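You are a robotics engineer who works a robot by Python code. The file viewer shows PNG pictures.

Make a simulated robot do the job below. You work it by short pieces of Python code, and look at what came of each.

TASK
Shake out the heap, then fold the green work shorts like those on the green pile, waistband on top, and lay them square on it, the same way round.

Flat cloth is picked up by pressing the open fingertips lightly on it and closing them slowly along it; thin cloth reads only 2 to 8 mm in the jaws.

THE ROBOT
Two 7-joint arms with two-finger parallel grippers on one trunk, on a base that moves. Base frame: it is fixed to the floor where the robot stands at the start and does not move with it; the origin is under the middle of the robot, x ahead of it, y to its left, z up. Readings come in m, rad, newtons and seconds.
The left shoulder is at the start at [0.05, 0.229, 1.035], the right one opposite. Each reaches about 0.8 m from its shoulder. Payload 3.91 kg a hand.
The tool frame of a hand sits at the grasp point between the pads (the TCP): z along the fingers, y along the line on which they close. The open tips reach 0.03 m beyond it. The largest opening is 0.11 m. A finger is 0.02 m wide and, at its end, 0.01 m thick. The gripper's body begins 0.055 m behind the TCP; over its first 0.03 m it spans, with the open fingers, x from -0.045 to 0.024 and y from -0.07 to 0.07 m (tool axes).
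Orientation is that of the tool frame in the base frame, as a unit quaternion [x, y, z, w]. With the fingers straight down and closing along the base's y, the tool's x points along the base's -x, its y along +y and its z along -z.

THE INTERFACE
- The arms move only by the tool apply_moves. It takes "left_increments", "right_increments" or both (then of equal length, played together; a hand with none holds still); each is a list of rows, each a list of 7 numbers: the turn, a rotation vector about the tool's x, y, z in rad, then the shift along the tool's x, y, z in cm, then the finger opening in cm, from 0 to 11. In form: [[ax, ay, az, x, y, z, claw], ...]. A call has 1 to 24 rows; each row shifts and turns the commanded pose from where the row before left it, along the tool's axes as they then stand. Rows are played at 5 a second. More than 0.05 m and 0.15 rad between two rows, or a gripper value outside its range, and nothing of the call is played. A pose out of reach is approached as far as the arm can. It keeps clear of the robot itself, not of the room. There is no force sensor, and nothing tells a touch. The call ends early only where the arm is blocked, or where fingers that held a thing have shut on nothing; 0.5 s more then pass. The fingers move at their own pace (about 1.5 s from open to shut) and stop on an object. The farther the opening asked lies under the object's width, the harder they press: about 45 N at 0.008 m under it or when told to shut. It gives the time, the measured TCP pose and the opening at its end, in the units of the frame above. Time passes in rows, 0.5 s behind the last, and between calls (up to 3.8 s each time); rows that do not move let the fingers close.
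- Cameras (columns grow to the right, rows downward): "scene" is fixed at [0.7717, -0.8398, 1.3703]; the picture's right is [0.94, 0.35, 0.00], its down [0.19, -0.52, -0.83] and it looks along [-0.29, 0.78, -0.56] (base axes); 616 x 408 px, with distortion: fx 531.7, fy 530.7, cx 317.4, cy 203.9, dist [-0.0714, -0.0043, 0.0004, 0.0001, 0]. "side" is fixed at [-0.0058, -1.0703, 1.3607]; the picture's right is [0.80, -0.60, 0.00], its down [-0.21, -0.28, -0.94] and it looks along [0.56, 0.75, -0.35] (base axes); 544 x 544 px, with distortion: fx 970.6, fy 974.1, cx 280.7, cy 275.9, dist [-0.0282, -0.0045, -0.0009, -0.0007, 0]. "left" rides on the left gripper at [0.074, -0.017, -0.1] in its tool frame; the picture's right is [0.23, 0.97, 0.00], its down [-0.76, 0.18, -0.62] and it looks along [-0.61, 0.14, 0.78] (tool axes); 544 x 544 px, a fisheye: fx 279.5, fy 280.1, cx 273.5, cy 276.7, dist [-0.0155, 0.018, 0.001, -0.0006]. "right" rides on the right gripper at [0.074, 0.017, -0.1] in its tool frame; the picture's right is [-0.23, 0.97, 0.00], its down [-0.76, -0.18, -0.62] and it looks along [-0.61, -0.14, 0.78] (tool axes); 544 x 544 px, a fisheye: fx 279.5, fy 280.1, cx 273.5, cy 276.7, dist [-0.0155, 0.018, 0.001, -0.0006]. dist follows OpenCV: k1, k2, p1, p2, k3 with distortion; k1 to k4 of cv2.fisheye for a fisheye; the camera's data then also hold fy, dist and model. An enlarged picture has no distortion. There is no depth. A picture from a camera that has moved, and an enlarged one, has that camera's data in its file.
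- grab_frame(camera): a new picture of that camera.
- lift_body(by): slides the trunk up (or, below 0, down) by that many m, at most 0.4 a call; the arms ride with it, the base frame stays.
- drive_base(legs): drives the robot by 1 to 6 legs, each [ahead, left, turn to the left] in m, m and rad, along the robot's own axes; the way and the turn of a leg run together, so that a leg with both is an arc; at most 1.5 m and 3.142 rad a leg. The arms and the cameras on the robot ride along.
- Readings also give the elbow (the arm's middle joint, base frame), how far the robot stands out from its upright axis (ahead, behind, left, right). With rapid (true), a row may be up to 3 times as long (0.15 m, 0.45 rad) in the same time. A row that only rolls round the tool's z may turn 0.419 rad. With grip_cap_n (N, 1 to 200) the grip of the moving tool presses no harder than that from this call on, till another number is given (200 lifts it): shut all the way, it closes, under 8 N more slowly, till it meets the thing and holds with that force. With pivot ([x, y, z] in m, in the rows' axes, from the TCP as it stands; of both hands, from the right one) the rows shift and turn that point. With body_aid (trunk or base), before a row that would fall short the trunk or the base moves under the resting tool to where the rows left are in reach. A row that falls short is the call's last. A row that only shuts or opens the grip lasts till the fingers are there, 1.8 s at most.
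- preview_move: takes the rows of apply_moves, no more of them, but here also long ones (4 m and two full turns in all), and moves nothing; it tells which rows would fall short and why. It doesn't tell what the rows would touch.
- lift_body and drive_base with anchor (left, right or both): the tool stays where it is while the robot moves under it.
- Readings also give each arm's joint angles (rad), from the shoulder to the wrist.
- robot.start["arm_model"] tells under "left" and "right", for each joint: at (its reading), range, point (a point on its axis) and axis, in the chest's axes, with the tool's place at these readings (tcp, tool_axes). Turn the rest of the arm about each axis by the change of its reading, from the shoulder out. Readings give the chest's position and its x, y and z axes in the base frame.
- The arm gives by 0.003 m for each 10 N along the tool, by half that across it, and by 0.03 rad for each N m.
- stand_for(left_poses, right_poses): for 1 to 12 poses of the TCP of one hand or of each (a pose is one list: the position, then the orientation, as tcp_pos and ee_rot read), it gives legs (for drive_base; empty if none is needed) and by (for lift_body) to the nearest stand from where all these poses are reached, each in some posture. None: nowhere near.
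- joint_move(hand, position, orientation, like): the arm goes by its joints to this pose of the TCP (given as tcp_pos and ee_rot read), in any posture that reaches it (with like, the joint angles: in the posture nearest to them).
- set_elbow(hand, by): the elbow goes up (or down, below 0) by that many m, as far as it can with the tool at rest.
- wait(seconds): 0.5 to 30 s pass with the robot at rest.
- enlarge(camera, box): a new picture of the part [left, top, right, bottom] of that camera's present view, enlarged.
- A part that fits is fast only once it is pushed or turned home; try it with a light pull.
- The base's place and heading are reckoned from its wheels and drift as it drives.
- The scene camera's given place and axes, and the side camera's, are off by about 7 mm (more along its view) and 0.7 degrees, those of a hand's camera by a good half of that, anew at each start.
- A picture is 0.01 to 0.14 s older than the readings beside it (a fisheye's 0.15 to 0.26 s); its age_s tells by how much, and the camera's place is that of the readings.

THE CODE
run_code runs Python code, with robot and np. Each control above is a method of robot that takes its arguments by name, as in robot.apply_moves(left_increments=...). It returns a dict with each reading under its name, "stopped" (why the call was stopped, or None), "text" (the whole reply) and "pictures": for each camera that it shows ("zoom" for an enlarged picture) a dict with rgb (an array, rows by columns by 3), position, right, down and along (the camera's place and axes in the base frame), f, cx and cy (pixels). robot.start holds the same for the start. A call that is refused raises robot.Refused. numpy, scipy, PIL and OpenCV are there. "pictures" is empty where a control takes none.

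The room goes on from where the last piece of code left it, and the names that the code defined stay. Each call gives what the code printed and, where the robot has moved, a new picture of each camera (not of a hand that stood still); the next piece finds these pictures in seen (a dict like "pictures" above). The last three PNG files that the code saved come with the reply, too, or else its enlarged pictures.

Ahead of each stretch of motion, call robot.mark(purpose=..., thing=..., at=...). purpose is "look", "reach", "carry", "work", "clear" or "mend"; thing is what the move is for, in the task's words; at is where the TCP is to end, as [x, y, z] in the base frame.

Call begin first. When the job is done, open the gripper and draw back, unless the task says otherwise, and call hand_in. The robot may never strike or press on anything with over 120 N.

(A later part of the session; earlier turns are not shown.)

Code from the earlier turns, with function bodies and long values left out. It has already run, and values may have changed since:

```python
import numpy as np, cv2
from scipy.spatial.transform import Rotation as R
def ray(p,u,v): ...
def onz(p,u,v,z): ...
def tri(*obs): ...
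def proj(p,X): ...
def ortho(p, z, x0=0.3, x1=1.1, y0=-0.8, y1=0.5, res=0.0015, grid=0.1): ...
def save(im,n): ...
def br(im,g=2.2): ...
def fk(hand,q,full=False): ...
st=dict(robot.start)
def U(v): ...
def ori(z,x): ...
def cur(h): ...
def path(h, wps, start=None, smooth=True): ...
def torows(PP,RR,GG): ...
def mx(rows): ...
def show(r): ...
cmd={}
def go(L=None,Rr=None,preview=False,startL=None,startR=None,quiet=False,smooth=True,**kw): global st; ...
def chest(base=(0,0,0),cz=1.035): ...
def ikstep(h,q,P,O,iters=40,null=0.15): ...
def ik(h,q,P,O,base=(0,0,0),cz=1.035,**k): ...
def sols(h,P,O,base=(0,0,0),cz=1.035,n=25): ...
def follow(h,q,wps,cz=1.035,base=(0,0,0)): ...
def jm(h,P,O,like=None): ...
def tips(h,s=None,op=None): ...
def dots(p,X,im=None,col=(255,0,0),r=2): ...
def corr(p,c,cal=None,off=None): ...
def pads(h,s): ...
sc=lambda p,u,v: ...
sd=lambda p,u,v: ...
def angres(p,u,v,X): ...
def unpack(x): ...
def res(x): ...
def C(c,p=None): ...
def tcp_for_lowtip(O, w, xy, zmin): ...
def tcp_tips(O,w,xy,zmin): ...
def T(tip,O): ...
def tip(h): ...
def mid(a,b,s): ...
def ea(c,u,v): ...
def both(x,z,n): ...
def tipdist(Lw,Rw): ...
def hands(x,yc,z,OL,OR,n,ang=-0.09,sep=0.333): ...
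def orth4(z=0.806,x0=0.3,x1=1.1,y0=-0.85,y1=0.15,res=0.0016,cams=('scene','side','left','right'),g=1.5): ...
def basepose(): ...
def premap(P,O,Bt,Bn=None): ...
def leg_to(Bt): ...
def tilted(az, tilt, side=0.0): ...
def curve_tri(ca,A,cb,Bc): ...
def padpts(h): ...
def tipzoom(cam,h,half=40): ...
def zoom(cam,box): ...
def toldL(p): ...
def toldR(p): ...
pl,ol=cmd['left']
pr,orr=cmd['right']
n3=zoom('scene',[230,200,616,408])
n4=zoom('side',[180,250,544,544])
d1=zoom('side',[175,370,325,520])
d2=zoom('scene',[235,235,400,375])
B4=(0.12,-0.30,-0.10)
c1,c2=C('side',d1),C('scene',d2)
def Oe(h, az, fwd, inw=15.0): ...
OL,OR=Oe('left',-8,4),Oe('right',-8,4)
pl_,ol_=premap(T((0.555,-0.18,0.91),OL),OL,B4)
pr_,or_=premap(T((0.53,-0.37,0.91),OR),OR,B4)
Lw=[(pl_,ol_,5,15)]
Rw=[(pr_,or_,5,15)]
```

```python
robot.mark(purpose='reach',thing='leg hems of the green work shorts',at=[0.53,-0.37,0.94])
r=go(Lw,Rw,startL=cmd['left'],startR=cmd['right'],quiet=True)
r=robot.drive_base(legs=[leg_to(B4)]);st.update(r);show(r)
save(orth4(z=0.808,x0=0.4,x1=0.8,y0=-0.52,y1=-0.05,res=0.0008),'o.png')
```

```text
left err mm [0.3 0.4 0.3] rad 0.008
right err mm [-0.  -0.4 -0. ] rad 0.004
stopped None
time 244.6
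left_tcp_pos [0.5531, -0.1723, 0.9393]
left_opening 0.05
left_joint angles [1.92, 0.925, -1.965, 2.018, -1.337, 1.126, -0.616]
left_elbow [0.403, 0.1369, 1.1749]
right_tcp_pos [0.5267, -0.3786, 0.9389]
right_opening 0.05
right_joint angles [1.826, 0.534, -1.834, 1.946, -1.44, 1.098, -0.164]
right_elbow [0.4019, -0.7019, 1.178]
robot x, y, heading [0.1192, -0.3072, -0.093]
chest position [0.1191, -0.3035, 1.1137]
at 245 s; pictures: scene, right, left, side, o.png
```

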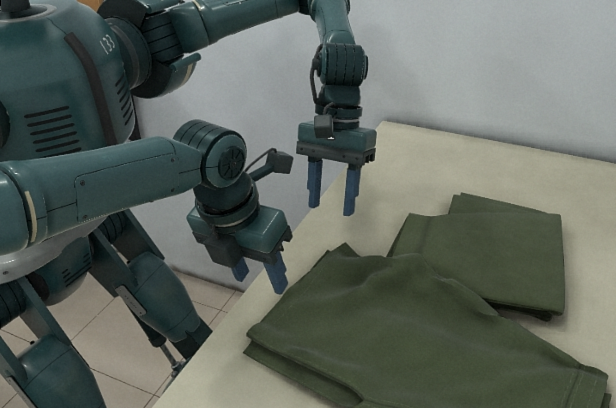

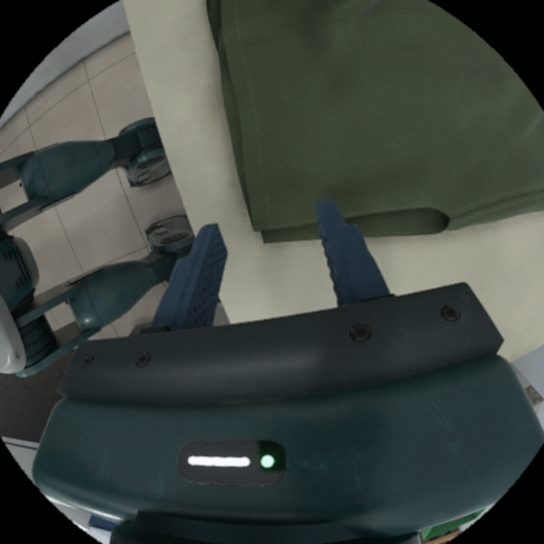

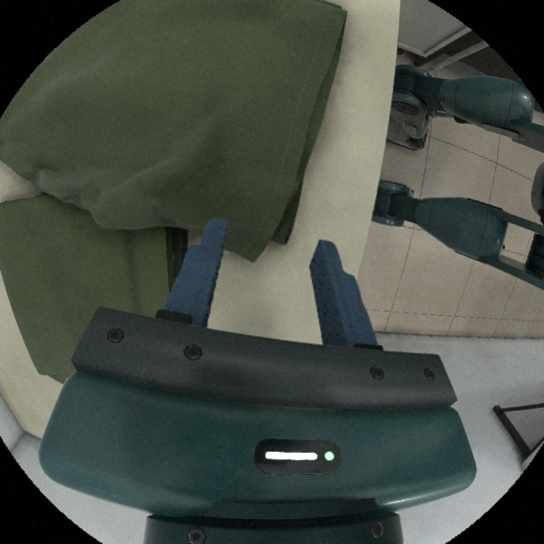

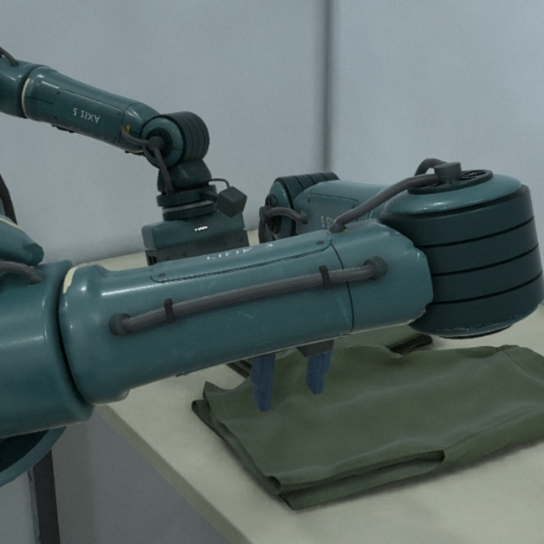

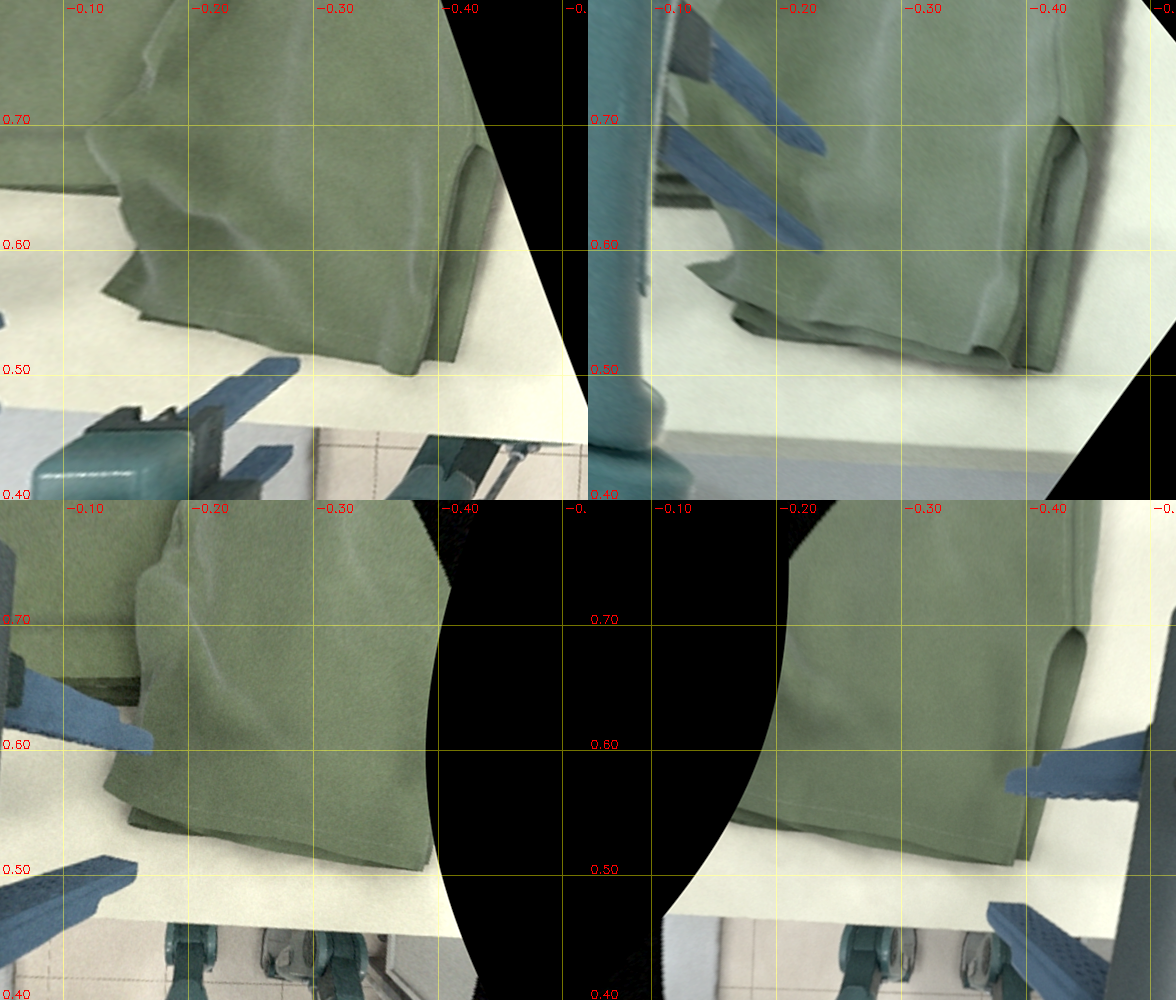

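```python
OL,OR=Oe('left',-9,3),Oe('right',-7,3)
wl,wr=0.063,0.058
cl_=np.array([0.5535,-0.197]);cr_=np.array([0.527,-0.367])
La=tcp_tips(OL,wl,cl_,0.835);Lb=tcp_tips(OL,wl,cl_,0.7985);Ra=tcp_tips(OR,wr,cr_,0.835);Rb=tcp_tips(OR,wr,cr_,0.8005)
Lw=[(La,OL,wl*100,5),(Lb,OL,wl*100,5)];Rw=[(Ra,OR,wr*100,5),(Rb,OR,wr*100,5)]
robot.mark(purpose='reach',thing='leg hems of the green work shorts',at=[float(x) for x in Rb])
r=go(Lw,Rw,preview=True)
if 'fall short' not in r['text']: 
    r=go(Lw,Rw)
    n1=zoom('right',[160,120,380,340]);n2=zoom('left',[160,130,380,350])
    save(np.hstack([br(n1['rgb'],2.0),br(n2['rgb'],1.8)]),'m1.png')
    n3=zoom('side',[180,370,340,530]);save(br(n3['rgb'],2),'m2.png')
```

```text
left rows (10, np.float64(0.005), np.float64(1.78))
right rows (10, np.float64(0.005), np.float64(1.73))
every row is in reach
left rows (10, np.float64(0.005), np.float64(1.78))
right rows (10, np.float64(0.005), np.float64(1.73))
left err mm [-0.5 -0.5  1.2] rad 0.002
right err mm [-0.4 -0.7  1.2] rad 0.008
stopped None
time 247.1
left_tcp_pos [0.5527, -0.1896, 0.833]
left_opening 0.063
left_joint angles [1.707, 0.819, -2.061, 1.939, -1.515, 0.923, -0.588]
left_elbow [0.433, 0.111, 1.1331]
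right_tcp_pos [0.5241, -0.3752, 0.8349]
right_opening 0.058
right_joint angles [1.649, 0.476, -1.969, 1.892, -1.649, 0.935, -0.124]
right_elbow [0.4178, -0.689, 1.1259]
robot x, y, heading [0.119, -0.3075, -0.093]
chest position [0.1185, -0.3043, 1.1117]
at 247 s; pictures: scene, right, left, side, m1.png, m2.png
```

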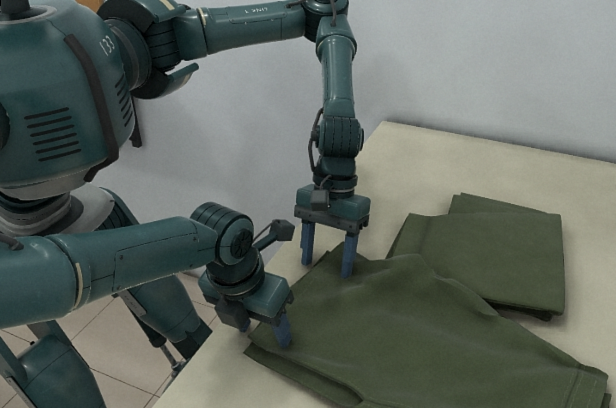

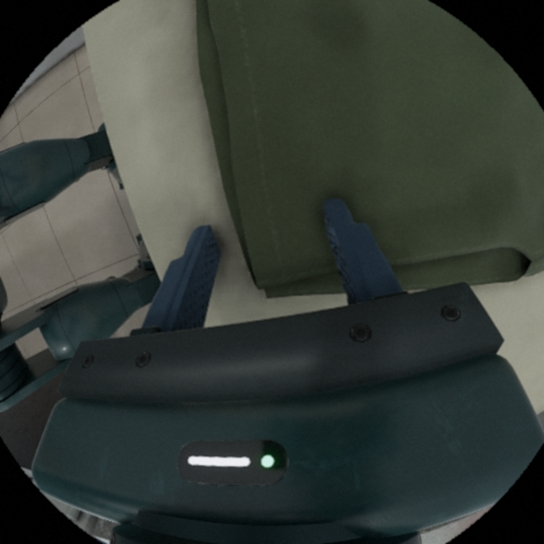

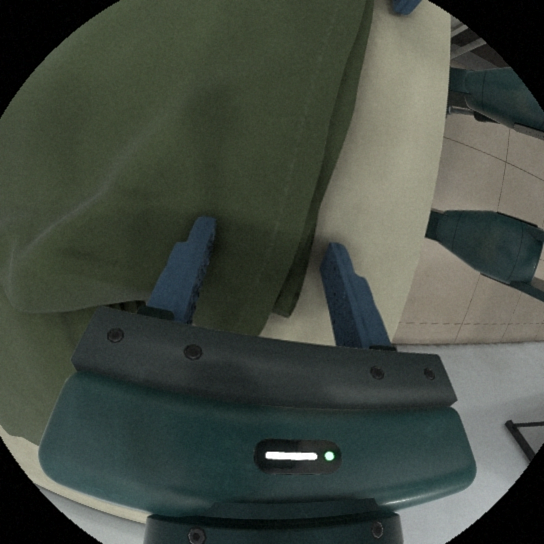

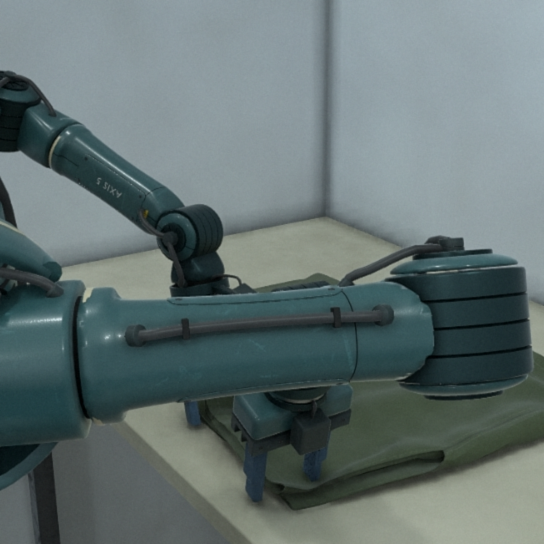

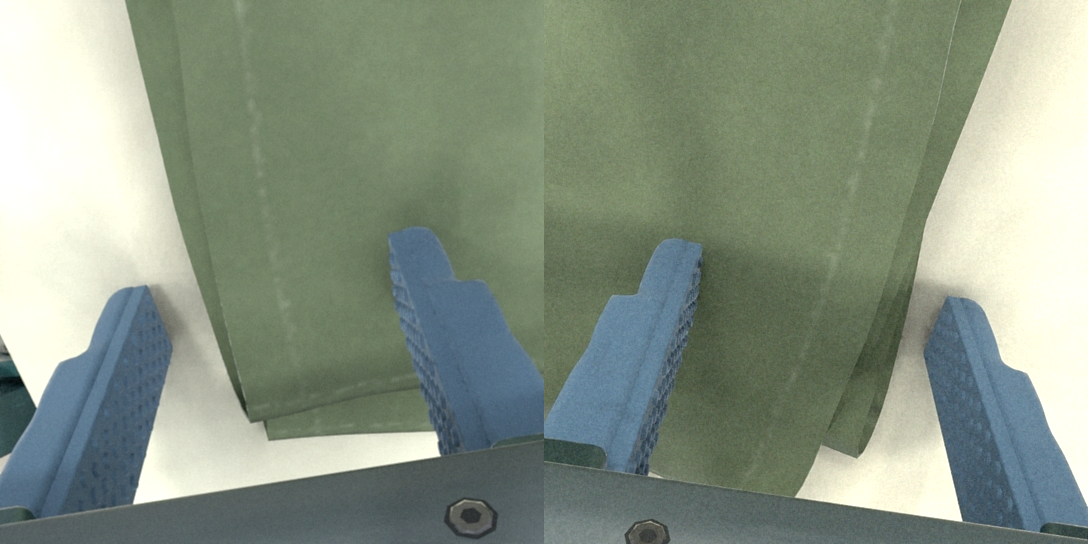

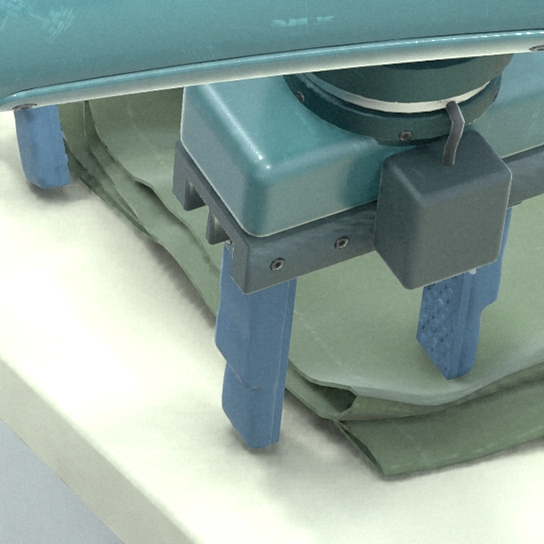

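```python
OL2,OR2=Oe('left',-9,7),Oe('right',-7,7)
ul=np.array([np.cos(-0.157),np.sin(-0.157)]);ur=np.array([np.cos(-0.122),np.sin(-0.122)])
Lc=tcp_tips(OL2,0.015,cl_+ul*0.014,0.7982);Rc=tcp_tips(OR2,0.015,cr_+ur*0.012,0.8002)
r=go([(Lc,OL2,1.5,12),(Lc,OL2,0,1),(Lc,OL2,0,1)],[(Rc,OR2,1.5,12),(Rc,OR2,0,1),(Rc,OR2,0,1)],startL=cmd['left'],startR=cmd['right'],quiet=True)
print(st['left_opening'],st['right_opening'])
n1=zoom('right',[160,120,380,340]);n2=zoom('left',[160,130,380,350])
robot.mark(purpose='work',thing='green work shorts (cross fold)',at=[0.52,-0.38,0.885])
r=go([(Lc+[-0.012,-0.005,0.05],OL2,0,6)],[(Rc+[-0.012,-0.005,0.05],OR2,0,6)],startL=cmd['left'],startR=cmd['right'])
n3=zoom('right',[160,120,380,340]);n4=zoom('left',[160,130,380,350])
save(np.vstack([np.hstack([br(n1['rgb'],2.0),br(n2['rgb'],1.8)]),np.hstack([br(n3['rgb'],2.0),br(n4['rgb'],1.8)])]),'m1.png')
n3=zoom('side',[160,340,360,540]);save(br(n3['rgb'],2),'m2.png')
```

```text
left err mm [-0.5 -1.1  2.9] rad 0.003
right err mm [-0.2 -0.2  2.5] rad 0.01
0.0073 0.0063
left rows (6, np.float64(0.0), np.float64(0.86))
right rows (6, np.float64(0.0), np.float64(0.86))
left err mm [-0.2 -0.4  0. ] rad 0.002
right err mm [-0.6 -0.1  0.6] rad 0.007
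stopped None
time 256.8
left_tcp_pos [0.5529, -0.1964, 0.8812]
left_opening 0.0067
left_joint angles [1.806, 0.845, -2.026, 2.023, -1.524, 0.969, -0.522]
left_elbow [0.4252, 0.118, 1.156]
right_tcp_pos [0.5219, -0.3808, 0.8838]
right_opening 0.0044
right_joint angles [1.74, 0.529, -1.92, 1.99, -1.646, 0.993, -0.086]
right_elbow [0.4069, -0.7019, 1.153]
robot x, y, heading [0.119, -0.3074, -0.093]
chest position [0.1187, -0.3041, 1.1135]
at 257 s; pictures: scene, right, left, side, m1.png, m2.png
```

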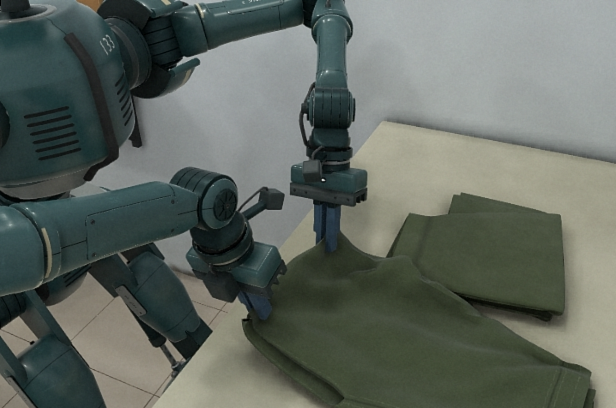

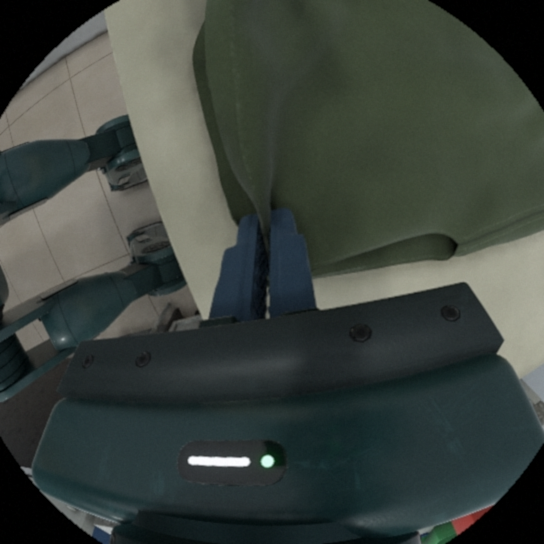

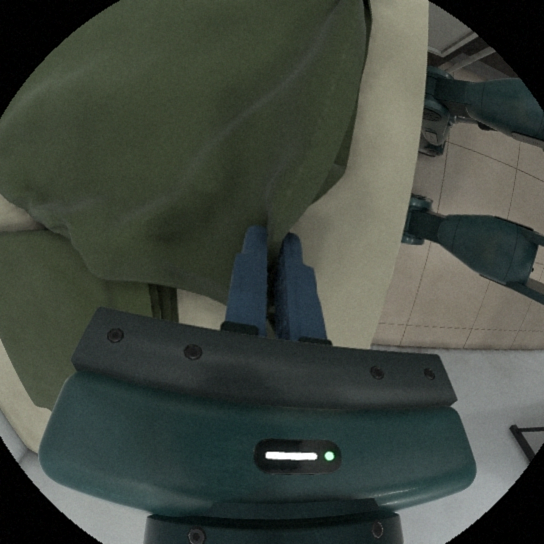

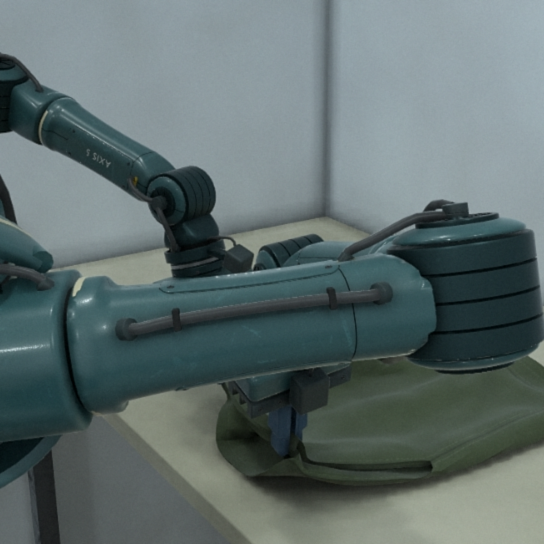

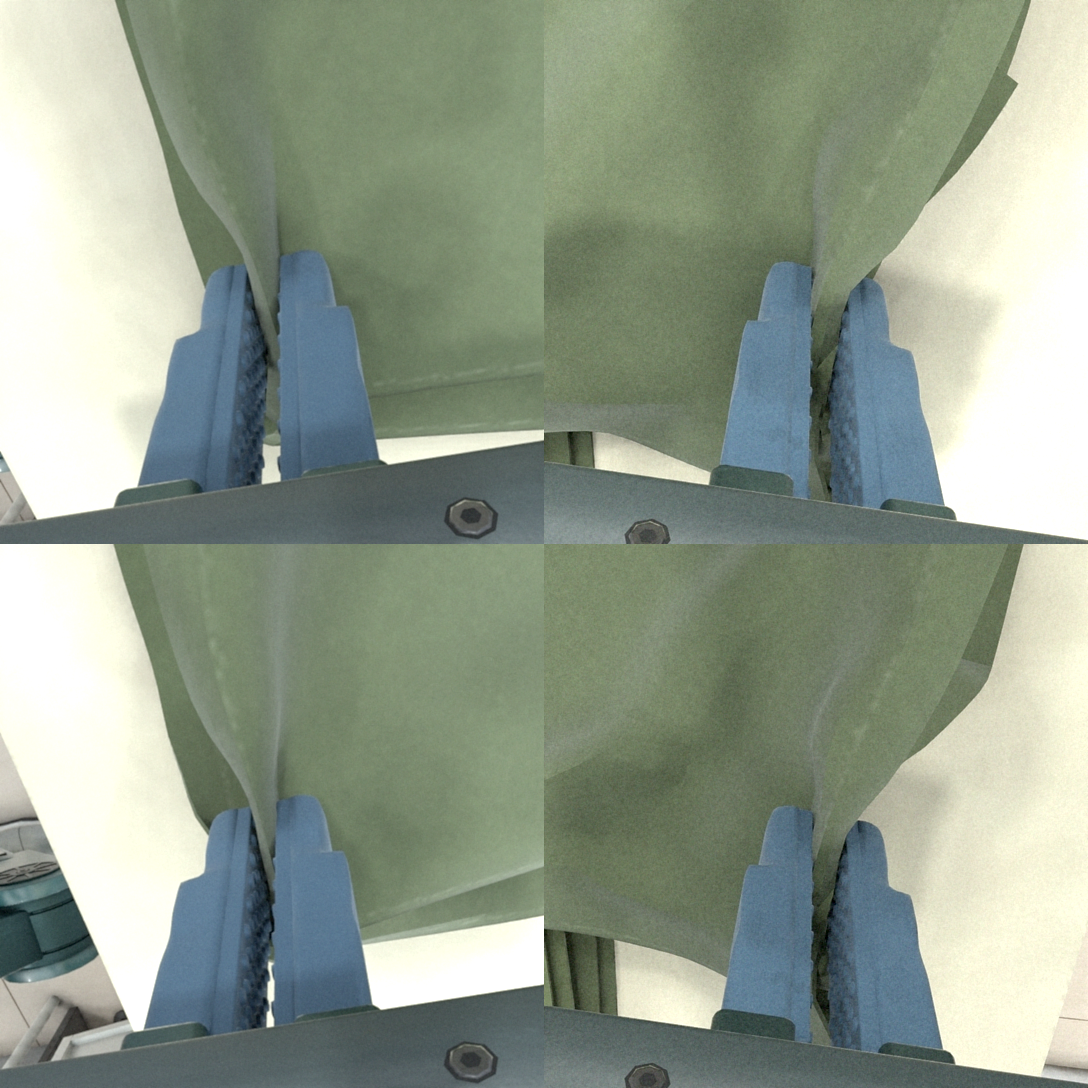

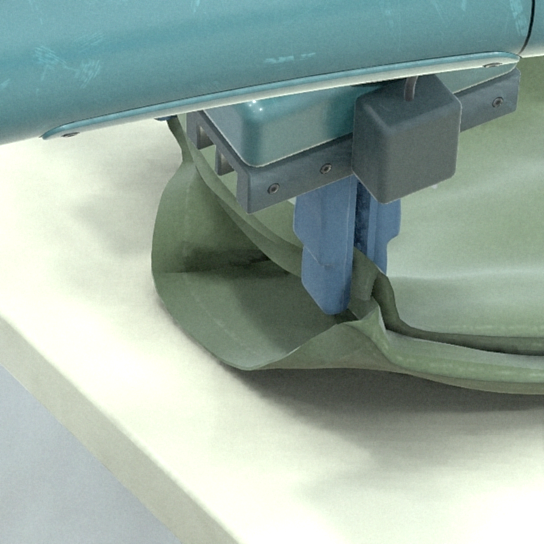

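```python
tl,tr=tip('left'),tip('right');print(tl,tr)
sep=np.linalg.norm((tl-tr)[:2]);print(sep)
def pair(c,az,z,fwd,n,sep=sep,inw=15):
    a=np.radians(az);nn=np.array([-np.sin(a),np.cos(a),0]);c=np.array([c[0],c[1],z])
    OL,OR=Oe('left',az,fwd,inw),Oe('right',az,fwd,inw)
    return (T(c+nn*sep/2,OL),OL,0,n),(T(c-nn*sep/2+[0,0,0.003],OR),OR,0,n)
seq=[pair((0.475,-0.345),-6,0.872,2,9,sep+0.003),pair((0.505,-0.349),-5,0.935,0,5,sep+0.003),pair((0.585,-0.356),-5,0.975,0,6,sep+0.003)]
Lw=[s[0] for s in seq];Rw=[s[1] for s in seq]
robot.mark(purpose='work',thing='green work shorts (cross fold)',at=[float(x) for x in Rw[-1][0]])
r=go(Lw,Rw,startL=cmd['left'],startR=cmd['right'],preview=True)
if 'fall short' not in r['text']: r=go(Lw,Rw,startL=cmd['left'],startR=cmd['right'])
save(orth4(z=0.81,x0=0.4,x1=1.0,y0=-0.6,y1=0.1,res=0.0012),'o.png')
```

```text
[ 0.5551 -0.2046  0.8524] [ 0.5264 -0.3733  0.8551]
0.17116304800515805
left rows (20, np.float64(0.011), np.float64(1.79))
right rows (20, np.float64(0.01), np.float64(1.74))
every row is in reach
left rows (20, np.float64(0.011), np.float64(1.79))
right rows (20, np.float64(0.01), np.float64(1.74))
left err mm [-0.6 -0.7  0.2] rad 0.002
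right err mm [-0.2  0.8  0.3] rad 0.006
stopped None
time 261.5
left_tcp_pos [0.5927, -0.2622, 1.0042]
left_opening 0.0067
left_joint angles [1.925, 0.595, -1.808, 1.693, -1.154, 1.278, -0.532]
left_elbow [0.456, 0.0518, 1.202]
right_tcp_pos [0.5765, -0.4497, 1.0073]
right_opening 0.0044
right_joint angles [1.906, 0.635, -1.773, 1.693, -1.166, 1.323, -0.569]
right_elbow [0.378, -0.727, 1.1951]
robot x, y, heading [0.119, -0.3074, -0.093]
chest position [0.1186, -0.3041, 1.1133]
at 262 s; pictures: scene, right, left, side, o.png
```

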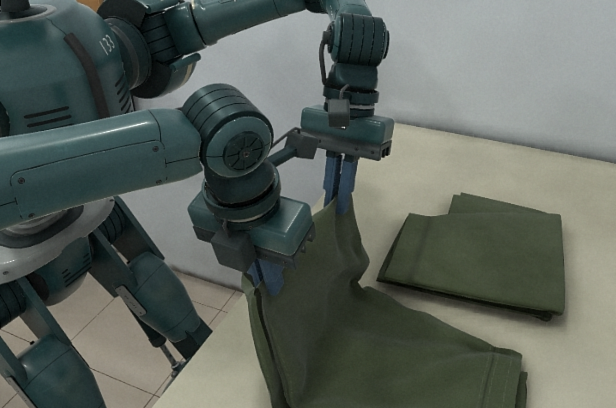

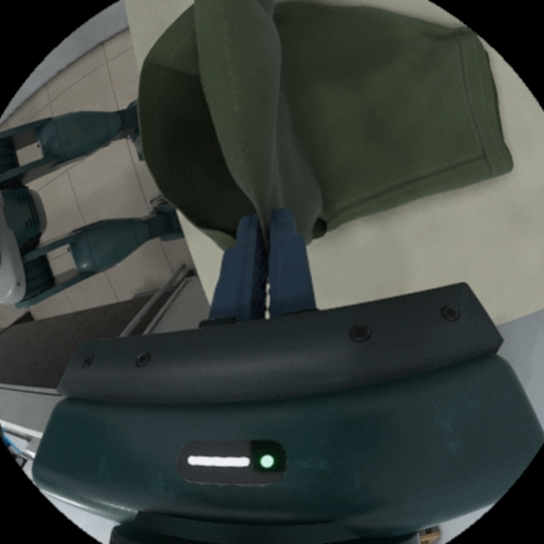

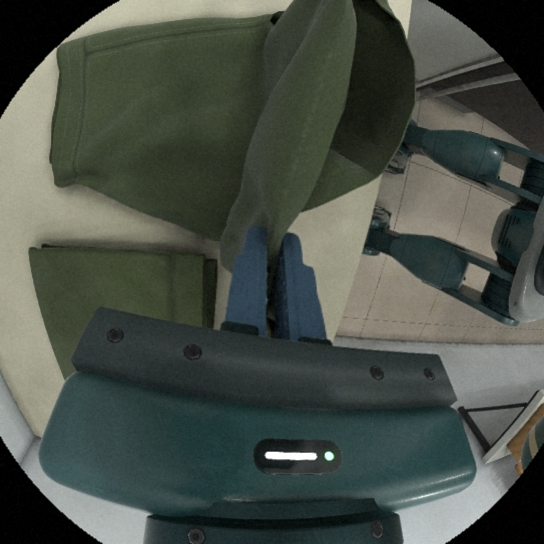

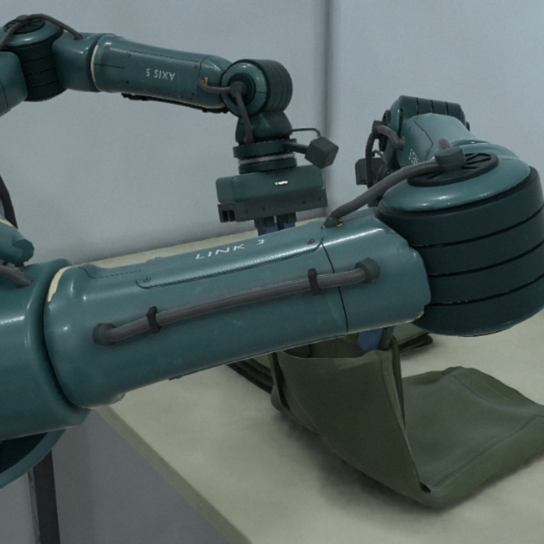

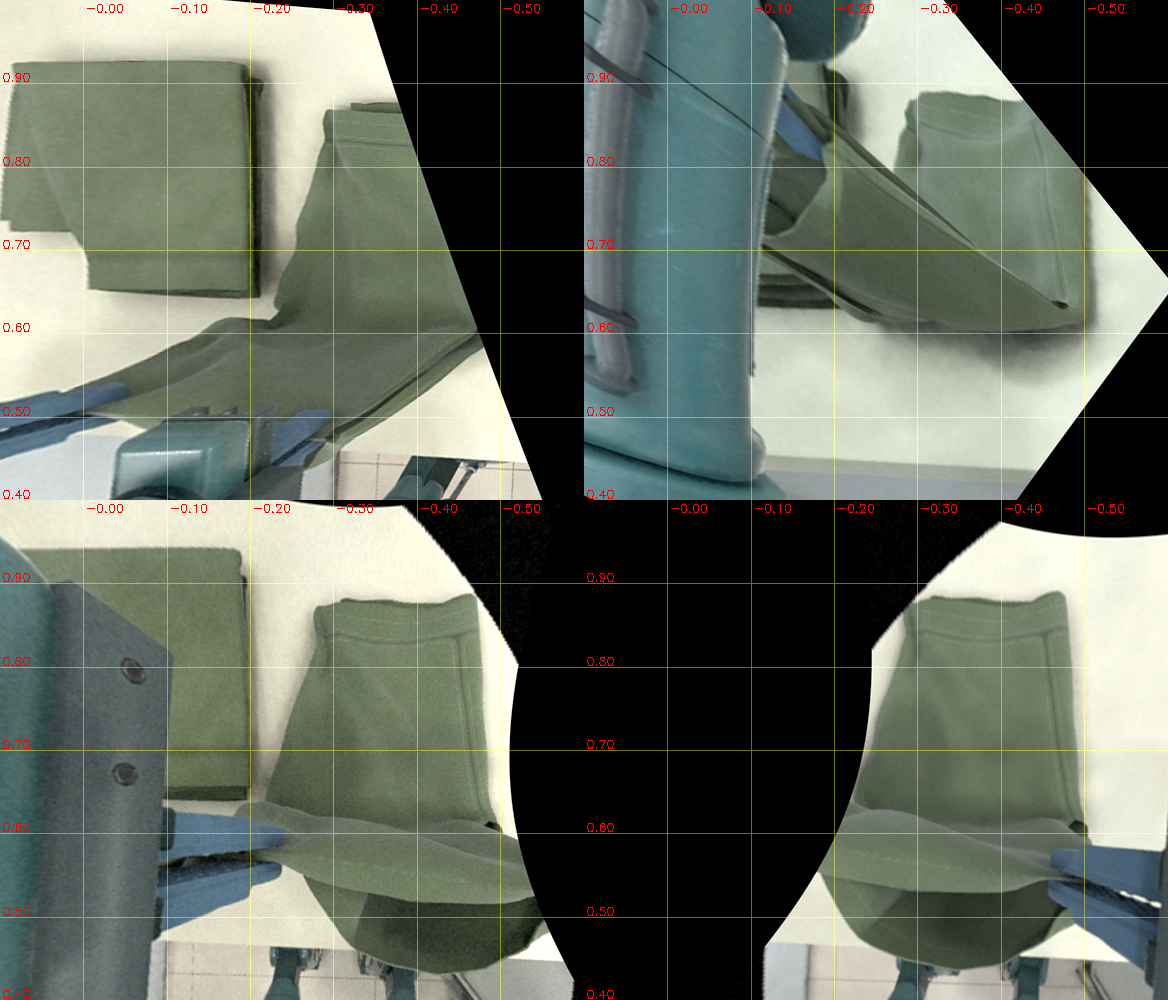

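```python
s2=sep+0.008
seq=[pair((0.665,-0.349),0,0.962,4,6,s2),pair((0.735,-0.343),3,0.897,10,6,s2),pair((0.763,-0.341),4,0.840,14,5,s2)]
Lw=[s[0] for s in seq];Rw=[s[1] for s in seq]
robot.mark(purpose='work',thing='green work shorts (cross fold)',at=[float(x) for x in Rw[-1][0]])
r=go(Lw,Rw,startL=cmd['left'],startR=cmd['right'],preview=True)
if 'fall short' not in r['text']: r=go(Lw,Rw,startL=cmd['left'],startR=cmd['right'])
save(orth4(z=0.82,x0=0.5,x1=1.0,y0=-0.6,y1=-0.05,res=0.001),'o.png')
n3=zoom('scene',[310,250,550,408]);save(br(n3['rgb'],2),'m2.png')
n4=zoom('side',[270,330,544,544]);save(br(n4['rgb'],2),'m3.png')
```

```text
left rows (17, np.float64(0.02), np.float64(1.69))
right rows (17, np.float64(0.02), np.float64(1.8))
every row is in reach
left rows (17, np.float64(0.02), np.float64(1.69))
right rows (17, np.float64(0.02), np.float64(1.8))
left err mm [-0.9 -0.7  0.4] rad 0.006
right err mm [-0.3  1.   0.2] rad 0.004
stopped None
time 265.6
left_tcp_pos [0.7483, -0.2451, 0.8685]
left_opening 0.0065
left_joint angles [1.627, 0.419, -1.911, 1.182, -1.422, 0.944, -0.702]
left_elbow [0.49, 0.0001, 1.124]
right_tcp_pos [0.7625, -0.4376, 0.8713]
right_opening 0.0044
right_joint angles [1.524, 0.195, -1.747, 0.766, -1.304, 1.093, -1.253]
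right_elbow [0.4489, -0.606, 1.0961]
robot x, y, heading [0.1191, -0.3074, -0.093]
chest position [0.1188, -0.304, 1.1143]
at 266 s; pictures: scene, right, left, side, o.png, m2.png, m3.png
```

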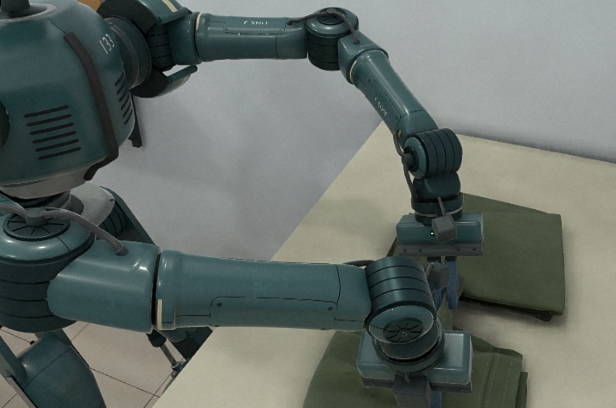

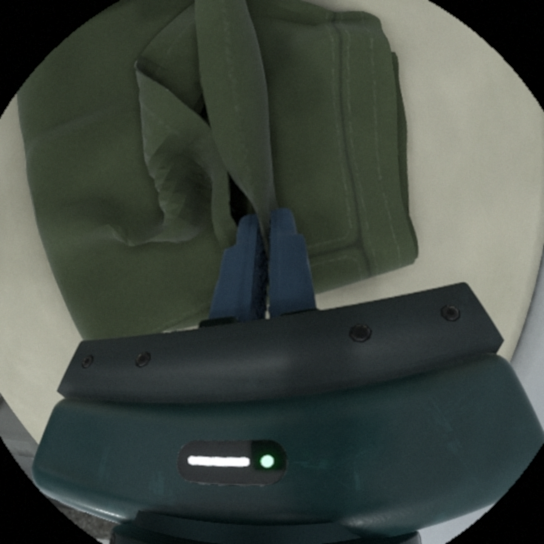

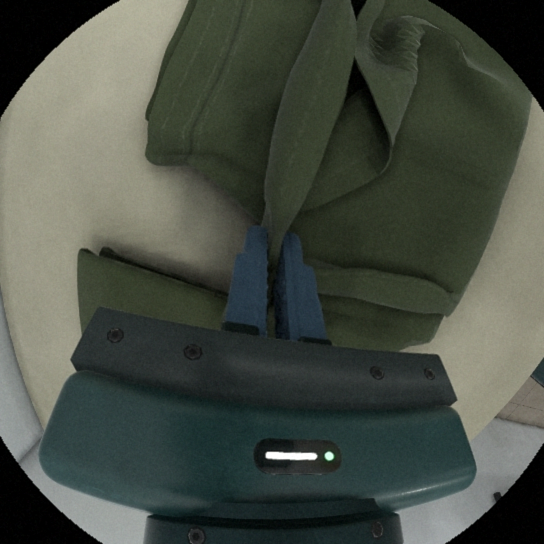

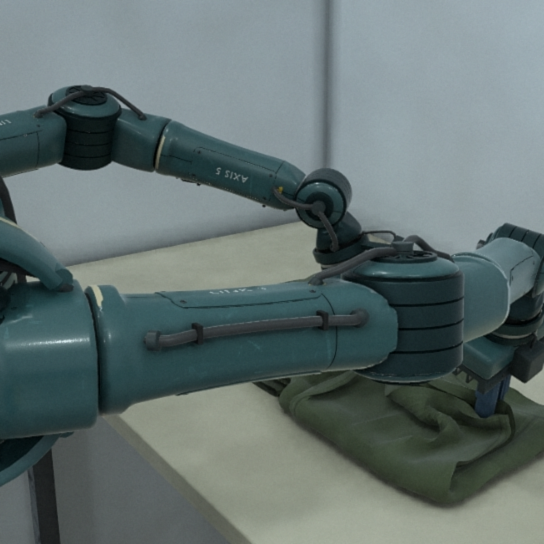

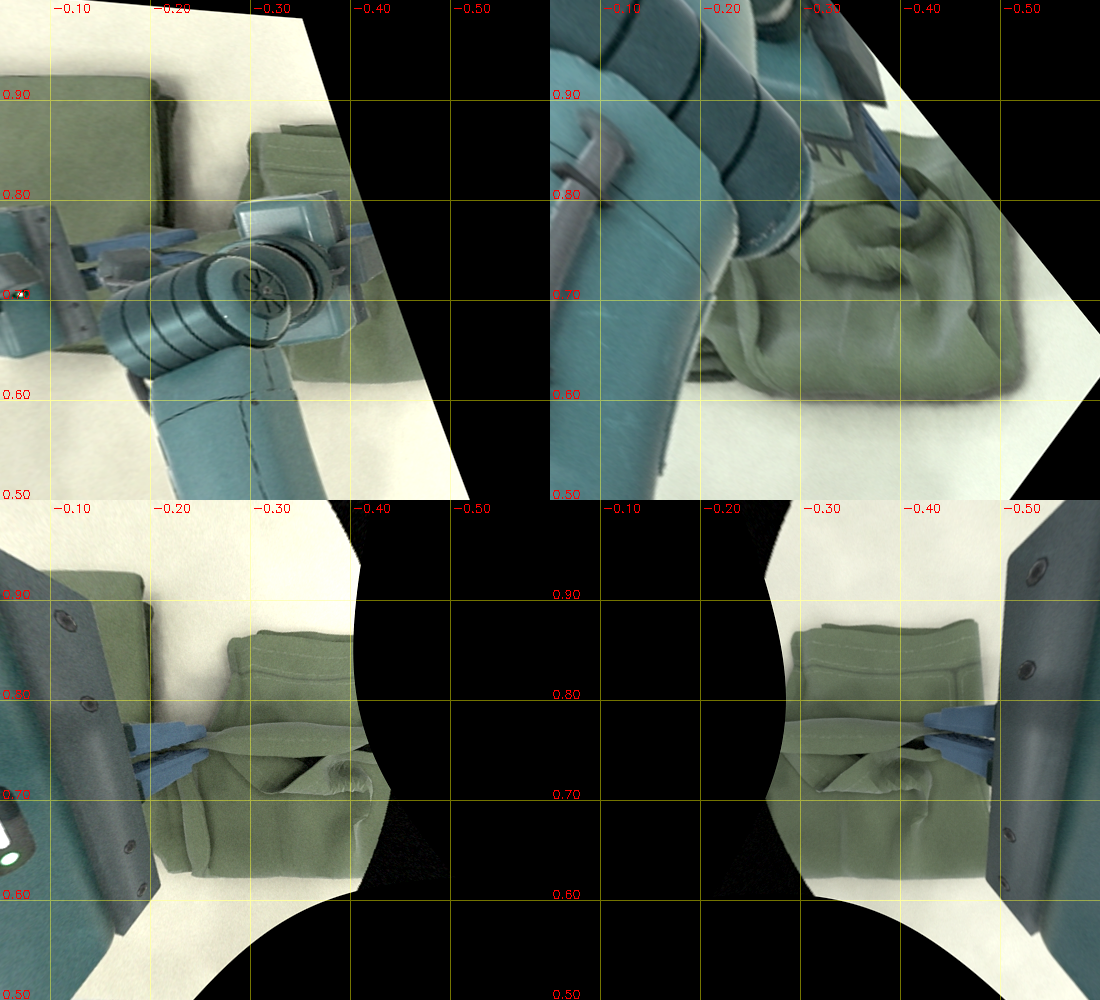

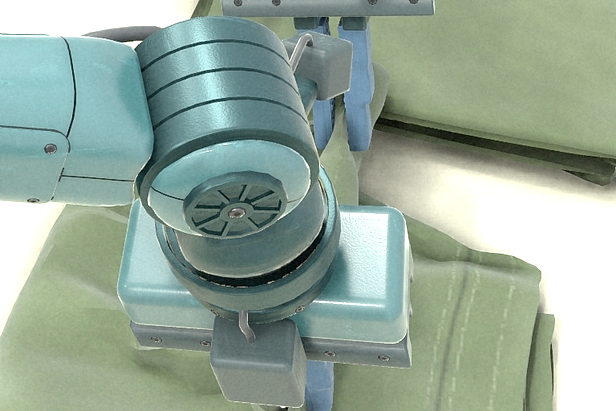

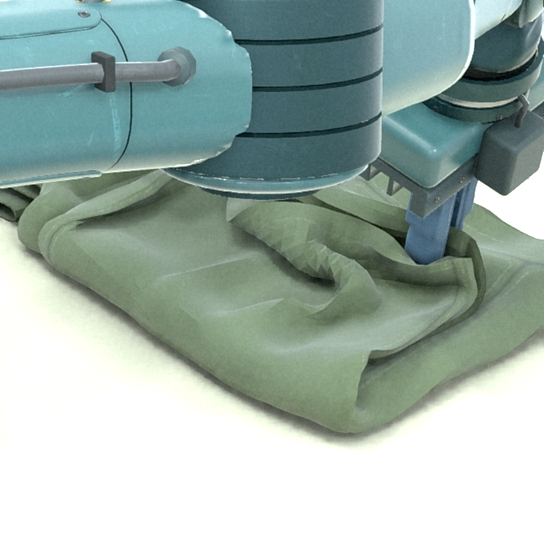

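```python
robot.mark(purpose='clear',thing='green work shorts',at=[0.65,-0.47,0.95])
pl,ol=cmd['left'];pr,orr=cmd['right']
OL,OR=Oe('left',1,3,10),Oe('right',1,3,10)
Lw=[(pl,ol,2.4,2),(pl+[0.018,0,0.02],ol,3,3),(pl+[0.01,0,0.07],ol,4.5,3),(T((0.645,-0.245,0.93),OL),OL,7,6)]
Rw=[(pr,orr,2.4,2),(pr+[0.018,0,0.02],orr,3,3),(pr+[0.01,0,0.07],orr,4.5,3),(T((0.645,-0.462,0.93),OR),OR,7,6)]
r=go(Lw,Rw,startL=cmd['left'],startR=cmd['right'],preview=True)
if 'fall short' not in r['text']: r=go(Lw,Rw,startL=cmd['left'],startR=cmd['right'])
save(orth4(z=0.815,x0=0.5,x1=1.0,y0=-0.6,y1=-0.05,res=0.001),'o.png')
n3=zoom('scene',[290,250,530,408]);save(br(n3['rgb'],2),'m2.png')
n4=zoom('side',[270,330,544,544]);save(br(n4['rgb'],2),'m3.png')
```

```text
left rows (14, np.float64(0.036), np.float64(2.91))
right rows (14, np.float64(0.037), np.float64(3.36))
every row is in reach
left rows (14, np.float64(0.036), np.float64(2.91))
right rows (14, np.float64(0.037), np.float64(3.36))
left err mm [-1.3 -0.9  0.6] rad 0.004
right err mm [-1.   0.4 -0.3] rad 0.004
stopped None
time 269.2
left_tcp_pos [0.6421, -0.2407, 0.9601]
left_opening 0.0701
left_joint angles [1.862, 0.552, -1.881, 1.564, -1.279, 1.246, -0.524]
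left_elbow [0.4671, 0.0399, 1.1858]
right_tcp_pos [0.6425, -0.4668, 0.9592]
right_opening 0.0695
right_joint angles [1.798, 0.511, -1.815, 1.422, -1.264, 1.314, -0.829]
right_elbow [0.4072, -0.6969, 1.1709]
robot x, y, heading [0.119, -0.3074, -0.093]
chest position [0.1189, -0.3041, 1.1135]
at 269 s; pictures: scene, right, left, side, o.png, m2.png, m3.png
```

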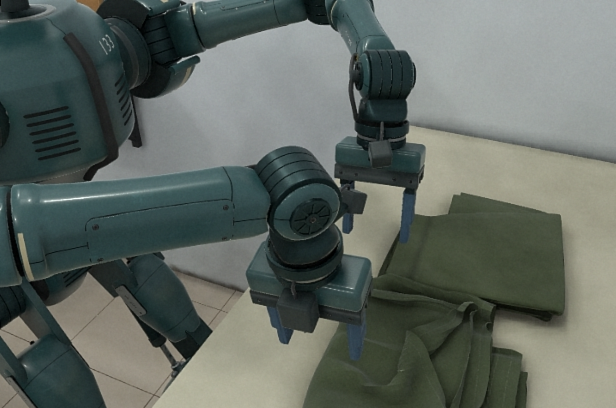

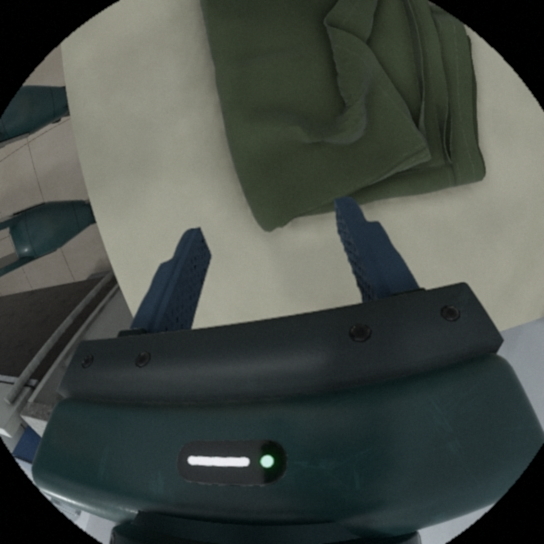

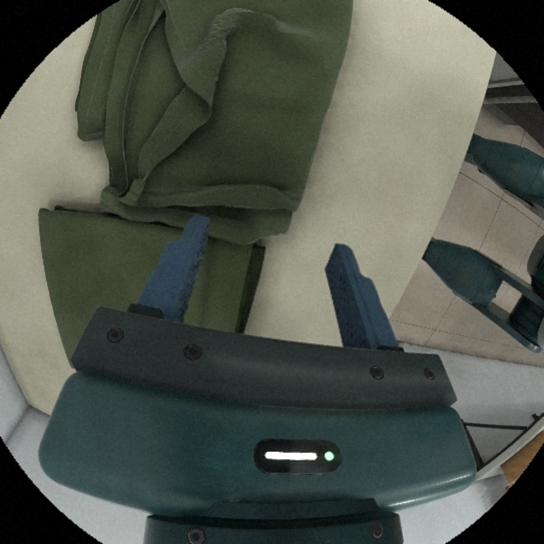

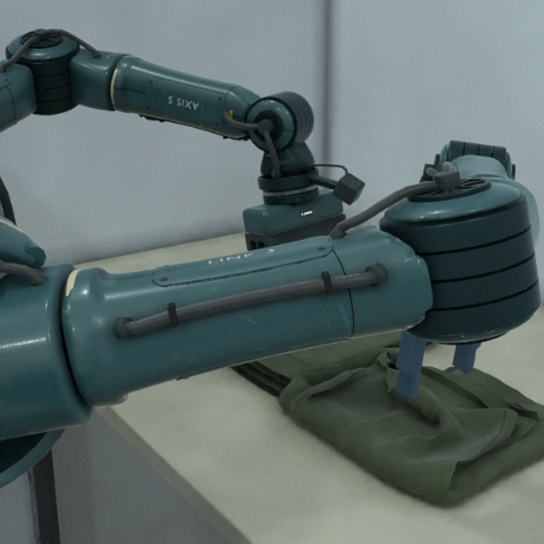

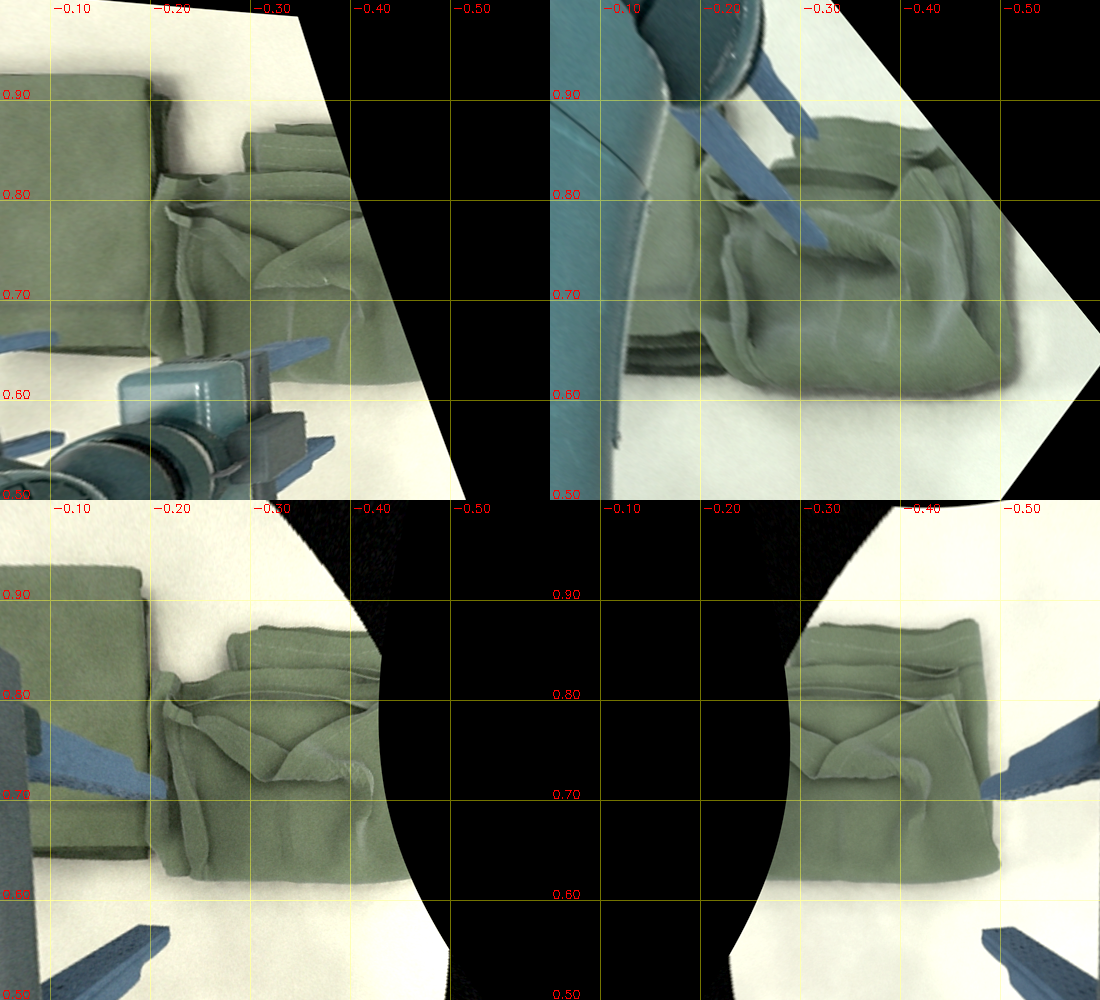

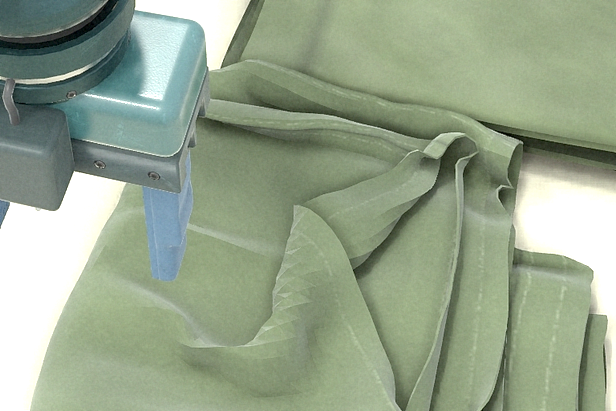

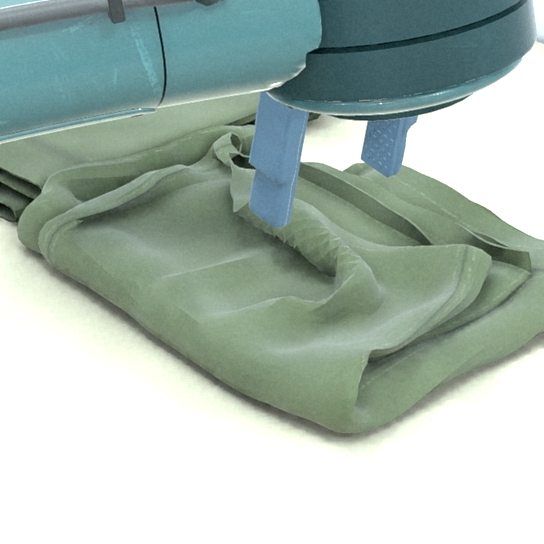

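```python
OL,OR=Oe('left',-1,6,10),Oe('right',2,6,10)
w=0.066
cl_=np.array([0.640,-0.262]);cr_=np.array([0.640,-0.455])
La=tcp_tips(OL,w,cl_,0.85);Lb=tcp_tips(OL,w,cl_,0.7988);Ra=tcp_tips(OR,w,cr_,0.85);Rb=tcp_tips(OR,w,cr_,0.8008)
Lw=[(La,OL,w*100,4),(Lb,OL,w*100,6)];Rw=[(Ra,OR,w*100,4),(Rb,OR,w*100,6)]
robot.mark(purpose='reach',thing='folded green work shorts (at the fold)',at=[float(x) for x in Rb])
r=go(Lw,Rw,startL=cmd['left'],startR=cmd['right'],preview=True)
if 'fall short' not in r['text']: 
    r=go(Lw,Rw,startL=cmd['left'],startR=cmd['right'])
    n1=zoom('right',[150,110,390,350]);n2=zoom('left',[150,120,390,360])
    save(np.hstack([br(n1['rgb'],2.0),br(n2['rgb'],1.8)]),'m1.png')
    n3=zoom('side',[270,340,520,544]);save(br(n3['rgb'],2),'m2.png')
```

```text
left rows (10, np.float64(0.016), np.float64(2.3))
right rows (10, np.float64(0.014), np.float64(2.24))
every row is in reach
left rows (10, np.float64(0.016), np.float64(2.3))
right rows (10, np.float64(0.014), np.float64(2.24))
left err mm [-1.2 -0.7  1.7] rad 0.001
right err mm [-0.3  0.1  1.6] rad 0.006
stopped None
time 271.6
left_tcp_pos [0.6358, -0.2574, 0.8357]
left_opening 0.0672
left_joint angles [1.667, 0.485, -2.004, 1.569, -1.501, 0.983, -0.445]
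left_elbow [0.483, 0.0201, 1.1329]
right_tcp_pos [0.6368, -0.4602, 0.8376]
right_opening 0.0666
right_joint angles [1.606, 0.499, -1.918, 1.457, -1.449, 1.044, -0.792]
right_elbow [0.414, -0.6951, 1.1171]
robot x, y, heading [0.119, -0.3075, -0.093]
chest position [0.1183, -0.304, 1.1143]
at 272 s; pictures: scene, right, left, side, m1.png, m2.png
```

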